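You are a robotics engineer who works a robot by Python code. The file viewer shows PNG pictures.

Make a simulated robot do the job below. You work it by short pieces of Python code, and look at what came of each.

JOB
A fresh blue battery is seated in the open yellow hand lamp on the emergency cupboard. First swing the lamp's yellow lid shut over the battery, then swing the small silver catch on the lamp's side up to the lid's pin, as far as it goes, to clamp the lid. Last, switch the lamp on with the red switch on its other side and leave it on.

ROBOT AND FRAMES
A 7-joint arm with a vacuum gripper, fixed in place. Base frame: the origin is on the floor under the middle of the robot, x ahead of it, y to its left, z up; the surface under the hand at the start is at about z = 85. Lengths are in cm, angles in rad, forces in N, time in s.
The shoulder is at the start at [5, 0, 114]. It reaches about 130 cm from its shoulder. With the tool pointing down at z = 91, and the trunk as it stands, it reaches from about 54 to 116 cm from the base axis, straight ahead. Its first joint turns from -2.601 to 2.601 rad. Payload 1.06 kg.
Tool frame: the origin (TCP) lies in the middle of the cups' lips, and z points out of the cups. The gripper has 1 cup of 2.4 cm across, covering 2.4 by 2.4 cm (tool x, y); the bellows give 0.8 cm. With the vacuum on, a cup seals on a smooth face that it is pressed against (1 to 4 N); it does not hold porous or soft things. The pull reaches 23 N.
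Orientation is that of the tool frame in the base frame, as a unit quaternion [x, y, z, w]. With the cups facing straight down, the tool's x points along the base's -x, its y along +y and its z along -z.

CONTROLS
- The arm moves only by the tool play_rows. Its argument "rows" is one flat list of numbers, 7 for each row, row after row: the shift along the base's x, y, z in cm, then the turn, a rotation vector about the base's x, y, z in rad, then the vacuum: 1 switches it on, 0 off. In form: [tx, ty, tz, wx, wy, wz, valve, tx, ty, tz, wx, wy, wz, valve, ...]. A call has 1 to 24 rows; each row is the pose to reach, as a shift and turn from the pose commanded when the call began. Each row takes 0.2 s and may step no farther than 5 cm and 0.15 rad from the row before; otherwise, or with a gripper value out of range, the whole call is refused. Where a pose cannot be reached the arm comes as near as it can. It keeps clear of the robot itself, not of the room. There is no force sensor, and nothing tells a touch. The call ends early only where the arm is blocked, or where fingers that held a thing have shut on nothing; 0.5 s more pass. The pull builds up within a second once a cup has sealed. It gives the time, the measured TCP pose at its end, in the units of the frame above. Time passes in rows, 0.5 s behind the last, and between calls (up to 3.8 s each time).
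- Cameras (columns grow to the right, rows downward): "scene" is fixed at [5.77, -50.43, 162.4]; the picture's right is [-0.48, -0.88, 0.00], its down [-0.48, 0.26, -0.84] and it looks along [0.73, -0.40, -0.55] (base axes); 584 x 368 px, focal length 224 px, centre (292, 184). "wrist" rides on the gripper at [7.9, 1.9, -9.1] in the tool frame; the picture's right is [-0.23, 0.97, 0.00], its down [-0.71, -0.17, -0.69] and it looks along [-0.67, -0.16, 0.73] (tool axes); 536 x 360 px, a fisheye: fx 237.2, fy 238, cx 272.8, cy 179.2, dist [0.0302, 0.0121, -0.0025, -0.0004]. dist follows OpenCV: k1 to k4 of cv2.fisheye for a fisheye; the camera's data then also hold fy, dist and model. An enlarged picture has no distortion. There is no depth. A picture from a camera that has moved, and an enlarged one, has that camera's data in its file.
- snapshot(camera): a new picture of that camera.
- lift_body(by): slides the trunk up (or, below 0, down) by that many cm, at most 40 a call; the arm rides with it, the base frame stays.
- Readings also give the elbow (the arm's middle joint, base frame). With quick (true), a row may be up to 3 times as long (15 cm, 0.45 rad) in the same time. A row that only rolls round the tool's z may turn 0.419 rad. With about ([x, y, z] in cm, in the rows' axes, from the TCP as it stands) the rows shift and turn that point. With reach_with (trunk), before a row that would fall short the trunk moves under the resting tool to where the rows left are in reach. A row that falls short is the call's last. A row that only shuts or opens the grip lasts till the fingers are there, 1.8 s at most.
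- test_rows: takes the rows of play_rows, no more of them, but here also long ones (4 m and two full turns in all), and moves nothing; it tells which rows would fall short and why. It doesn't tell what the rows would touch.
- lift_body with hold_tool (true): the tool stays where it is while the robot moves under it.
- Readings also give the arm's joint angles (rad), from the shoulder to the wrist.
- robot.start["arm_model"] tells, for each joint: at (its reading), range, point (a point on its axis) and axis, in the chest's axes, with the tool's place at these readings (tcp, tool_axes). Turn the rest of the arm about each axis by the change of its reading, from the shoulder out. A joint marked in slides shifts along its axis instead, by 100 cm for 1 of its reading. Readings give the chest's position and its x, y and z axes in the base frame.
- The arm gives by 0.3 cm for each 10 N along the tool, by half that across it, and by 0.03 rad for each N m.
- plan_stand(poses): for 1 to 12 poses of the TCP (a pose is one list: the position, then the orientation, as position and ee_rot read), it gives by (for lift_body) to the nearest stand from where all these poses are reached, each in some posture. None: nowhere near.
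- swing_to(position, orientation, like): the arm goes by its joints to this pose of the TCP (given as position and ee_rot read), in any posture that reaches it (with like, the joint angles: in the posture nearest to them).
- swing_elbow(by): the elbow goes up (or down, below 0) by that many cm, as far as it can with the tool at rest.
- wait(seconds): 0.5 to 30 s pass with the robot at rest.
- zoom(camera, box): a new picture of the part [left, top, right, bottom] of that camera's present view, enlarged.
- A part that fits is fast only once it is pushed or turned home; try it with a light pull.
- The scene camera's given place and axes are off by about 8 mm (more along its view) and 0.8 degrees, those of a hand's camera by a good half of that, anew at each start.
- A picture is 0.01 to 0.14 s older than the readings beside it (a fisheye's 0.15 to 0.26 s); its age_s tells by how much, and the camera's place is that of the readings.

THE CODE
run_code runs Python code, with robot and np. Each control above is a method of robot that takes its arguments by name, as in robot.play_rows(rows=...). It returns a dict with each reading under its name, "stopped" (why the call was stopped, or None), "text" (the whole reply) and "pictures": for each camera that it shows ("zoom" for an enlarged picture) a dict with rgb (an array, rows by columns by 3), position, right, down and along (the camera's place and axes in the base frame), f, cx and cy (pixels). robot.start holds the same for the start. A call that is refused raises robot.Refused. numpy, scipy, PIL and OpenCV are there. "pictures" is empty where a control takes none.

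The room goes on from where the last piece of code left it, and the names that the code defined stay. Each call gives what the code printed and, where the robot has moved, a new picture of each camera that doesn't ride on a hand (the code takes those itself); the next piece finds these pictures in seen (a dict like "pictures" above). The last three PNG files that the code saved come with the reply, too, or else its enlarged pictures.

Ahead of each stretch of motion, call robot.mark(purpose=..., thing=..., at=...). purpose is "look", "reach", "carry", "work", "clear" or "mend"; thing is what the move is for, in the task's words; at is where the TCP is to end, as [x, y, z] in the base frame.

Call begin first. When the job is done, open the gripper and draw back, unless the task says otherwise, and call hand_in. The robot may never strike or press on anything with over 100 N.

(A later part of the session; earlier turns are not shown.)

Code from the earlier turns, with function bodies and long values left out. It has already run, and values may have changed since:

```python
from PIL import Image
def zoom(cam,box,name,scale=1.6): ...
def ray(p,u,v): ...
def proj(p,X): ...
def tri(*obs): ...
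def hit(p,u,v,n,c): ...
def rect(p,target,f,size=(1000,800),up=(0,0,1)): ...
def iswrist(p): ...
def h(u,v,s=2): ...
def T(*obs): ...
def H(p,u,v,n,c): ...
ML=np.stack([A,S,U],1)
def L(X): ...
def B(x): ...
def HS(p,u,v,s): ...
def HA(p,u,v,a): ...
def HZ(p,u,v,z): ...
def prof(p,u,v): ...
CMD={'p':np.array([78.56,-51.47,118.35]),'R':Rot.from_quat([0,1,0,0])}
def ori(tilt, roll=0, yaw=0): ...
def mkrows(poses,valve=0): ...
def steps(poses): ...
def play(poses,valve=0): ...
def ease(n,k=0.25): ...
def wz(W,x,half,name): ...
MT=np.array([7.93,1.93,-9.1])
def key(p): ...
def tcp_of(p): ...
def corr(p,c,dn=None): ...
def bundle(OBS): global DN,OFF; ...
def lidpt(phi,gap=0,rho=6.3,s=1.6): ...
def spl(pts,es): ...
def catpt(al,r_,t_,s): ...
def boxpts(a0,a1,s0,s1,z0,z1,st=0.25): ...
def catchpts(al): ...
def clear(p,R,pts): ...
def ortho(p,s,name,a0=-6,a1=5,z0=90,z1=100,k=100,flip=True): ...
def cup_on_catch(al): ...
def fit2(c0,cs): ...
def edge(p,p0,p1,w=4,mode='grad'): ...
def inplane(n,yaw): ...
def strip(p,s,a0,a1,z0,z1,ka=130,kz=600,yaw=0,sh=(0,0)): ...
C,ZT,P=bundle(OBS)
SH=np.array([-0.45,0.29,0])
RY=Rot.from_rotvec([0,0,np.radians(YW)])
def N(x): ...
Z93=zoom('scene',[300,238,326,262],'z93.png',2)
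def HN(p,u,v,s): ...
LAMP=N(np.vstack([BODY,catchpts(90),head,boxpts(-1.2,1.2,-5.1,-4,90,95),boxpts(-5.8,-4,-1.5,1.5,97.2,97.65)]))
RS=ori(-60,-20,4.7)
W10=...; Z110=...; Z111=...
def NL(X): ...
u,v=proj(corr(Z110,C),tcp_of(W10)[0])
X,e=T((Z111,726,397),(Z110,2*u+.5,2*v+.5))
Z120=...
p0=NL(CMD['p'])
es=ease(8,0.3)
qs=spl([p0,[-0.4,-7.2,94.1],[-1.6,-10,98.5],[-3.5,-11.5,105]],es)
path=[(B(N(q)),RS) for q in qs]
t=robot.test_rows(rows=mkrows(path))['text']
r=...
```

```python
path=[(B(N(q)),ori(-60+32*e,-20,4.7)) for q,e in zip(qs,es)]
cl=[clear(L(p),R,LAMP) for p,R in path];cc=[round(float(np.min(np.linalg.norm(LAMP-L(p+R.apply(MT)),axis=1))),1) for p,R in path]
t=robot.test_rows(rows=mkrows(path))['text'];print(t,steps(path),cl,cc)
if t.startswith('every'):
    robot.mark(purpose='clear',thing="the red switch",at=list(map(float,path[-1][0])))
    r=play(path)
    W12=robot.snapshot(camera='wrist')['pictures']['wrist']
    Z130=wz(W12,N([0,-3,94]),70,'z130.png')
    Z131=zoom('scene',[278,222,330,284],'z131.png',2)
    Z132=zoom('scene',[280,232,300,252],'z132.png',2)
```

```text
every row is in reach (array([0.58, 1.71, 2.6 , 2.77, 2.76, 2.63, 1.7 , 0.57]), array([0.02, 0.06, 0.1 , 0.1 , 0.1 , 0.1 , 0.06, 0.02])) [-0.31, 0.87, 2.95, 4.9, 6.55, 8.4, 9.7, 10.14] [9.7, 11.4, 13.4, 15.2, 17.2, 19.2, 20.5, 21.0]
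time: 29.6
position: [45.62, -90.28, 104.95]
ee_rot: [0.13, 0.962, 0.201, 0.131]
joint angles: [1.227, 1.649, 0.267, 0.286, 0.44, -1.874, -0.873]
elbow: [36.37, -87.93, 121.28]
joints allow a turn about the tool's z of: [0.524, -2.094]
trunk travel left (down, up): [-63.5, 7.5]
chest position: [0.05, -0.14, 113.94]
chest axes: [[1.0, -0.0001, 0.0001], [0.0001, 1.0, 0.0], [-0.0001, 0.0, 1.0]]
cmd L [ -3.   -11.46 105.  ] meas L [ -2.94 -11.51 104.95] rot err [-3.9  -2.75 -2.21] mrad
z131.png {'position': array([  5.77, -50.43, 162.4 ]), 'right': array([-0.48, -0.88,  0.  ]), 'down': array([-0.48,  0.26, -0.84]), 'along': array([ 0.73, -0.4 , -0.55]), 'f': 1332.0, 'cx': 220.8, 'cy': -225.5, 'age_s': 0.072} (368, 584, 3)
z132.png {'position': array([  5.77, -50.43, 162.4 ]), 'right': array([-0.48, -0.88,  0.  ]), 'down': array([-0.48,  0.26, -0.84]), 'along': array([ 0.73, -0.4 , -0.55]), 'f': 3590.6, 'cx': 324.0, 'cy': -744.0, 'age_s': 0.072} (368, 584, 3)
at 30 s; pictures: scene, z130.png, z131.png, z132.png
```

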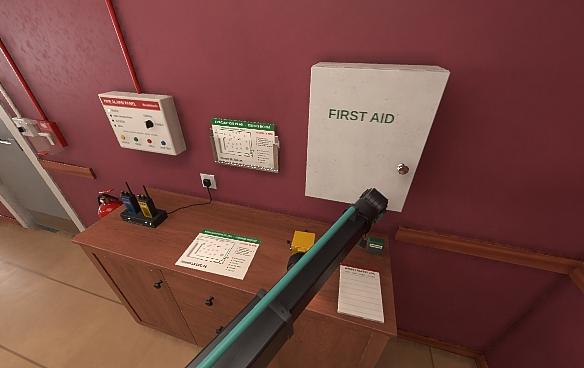

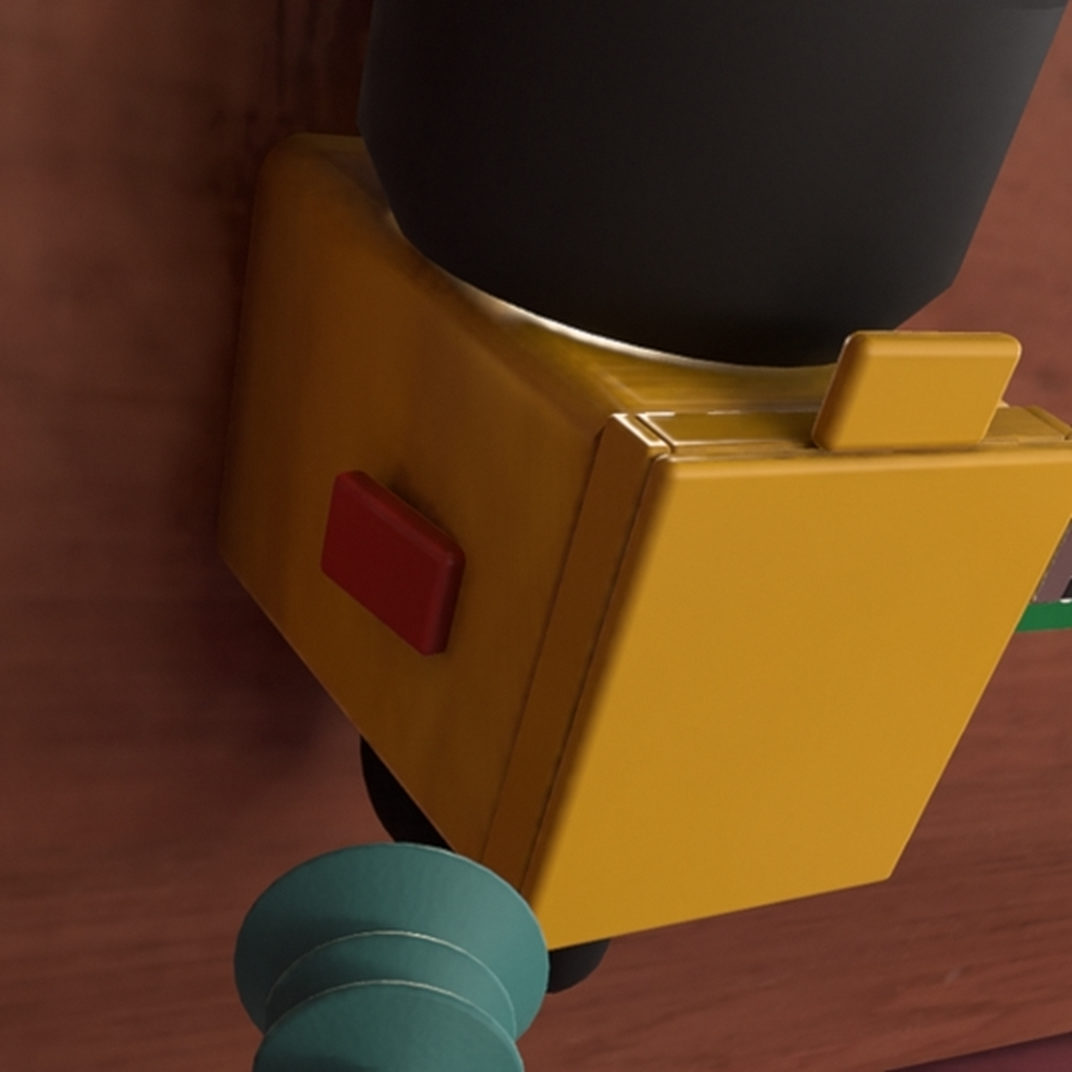

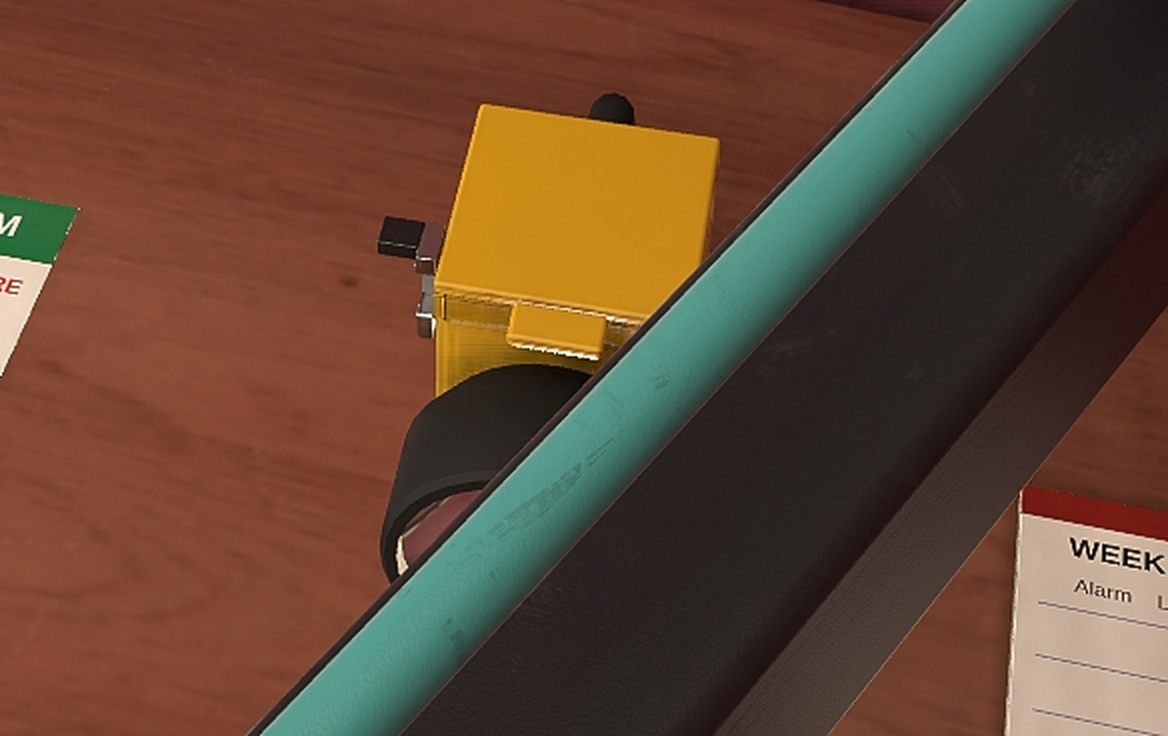

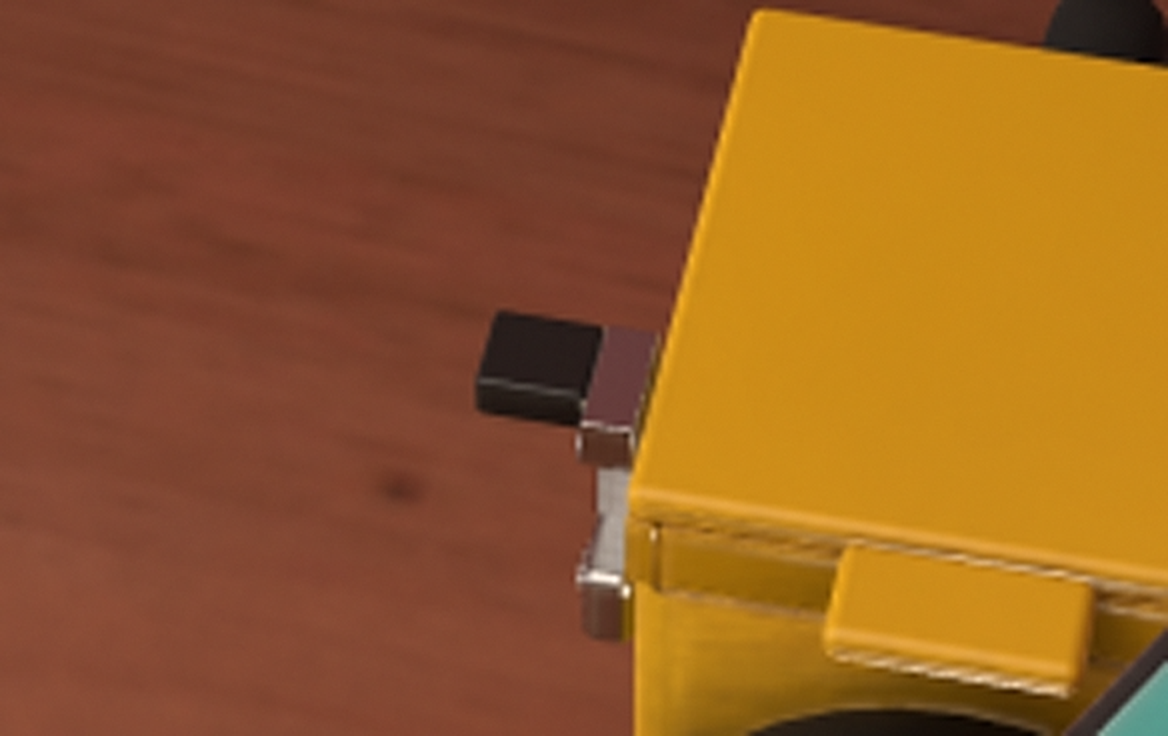

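```python
Z133=zoom('wrist',[130,0,400,160],'z133.png',2)
def rock(n):
    a=ML@RY.apply([1,0,0]);s=ML@RY.apply([0,1,0]);d=np.cross(n,a);d*=np.sign(d[2]);return round(float(np.degrees(np.arctan2(d@s,d[2]))),1)
print('rocker off',rock(edge(Z110,(305,546),(595,740))),'pressed',rock(edge(Z120,(420,284),(740,413))),'now',rock(edge(Z130,(330,578),(415,648))))
```

```text
z133.png {'position': array([ 35.94, -89.3 , 112.13]), 'right': array([0.41, 0.79, 0.46]), 'down': array([ 0.42, -0.61,  0.67]), 'along': array([ 0.81, -0.09, -0.58]), 'f': 341.6, 'cx': 287.7, 'cy': 461.6, 'age_s': 0.204} (536, 536, 3)
rocker off -10.0 pressed 9.2 now 10.9
at 30 s; pictures: z133.png
```

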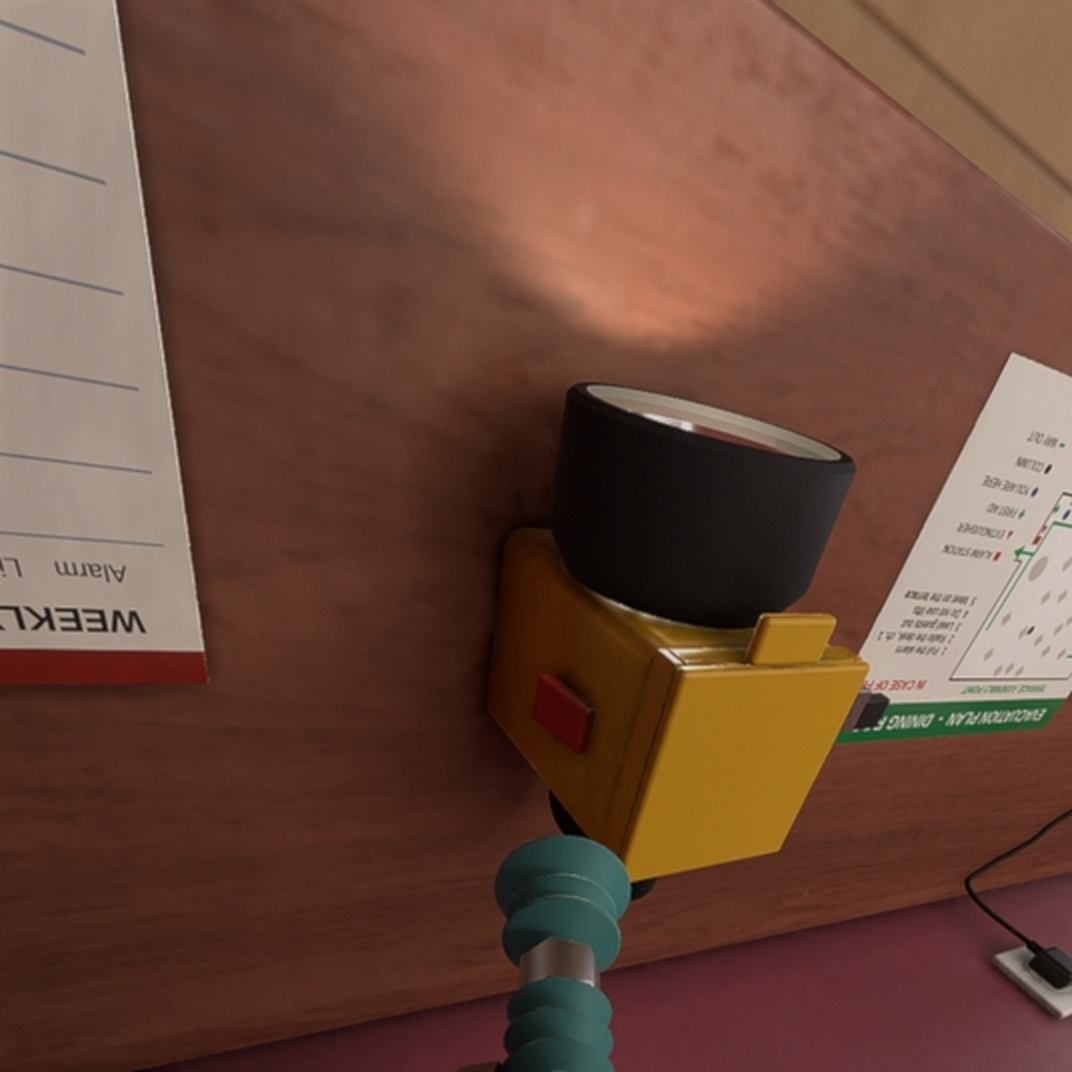

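Request:
hand_in()

```text
Handed in.
```

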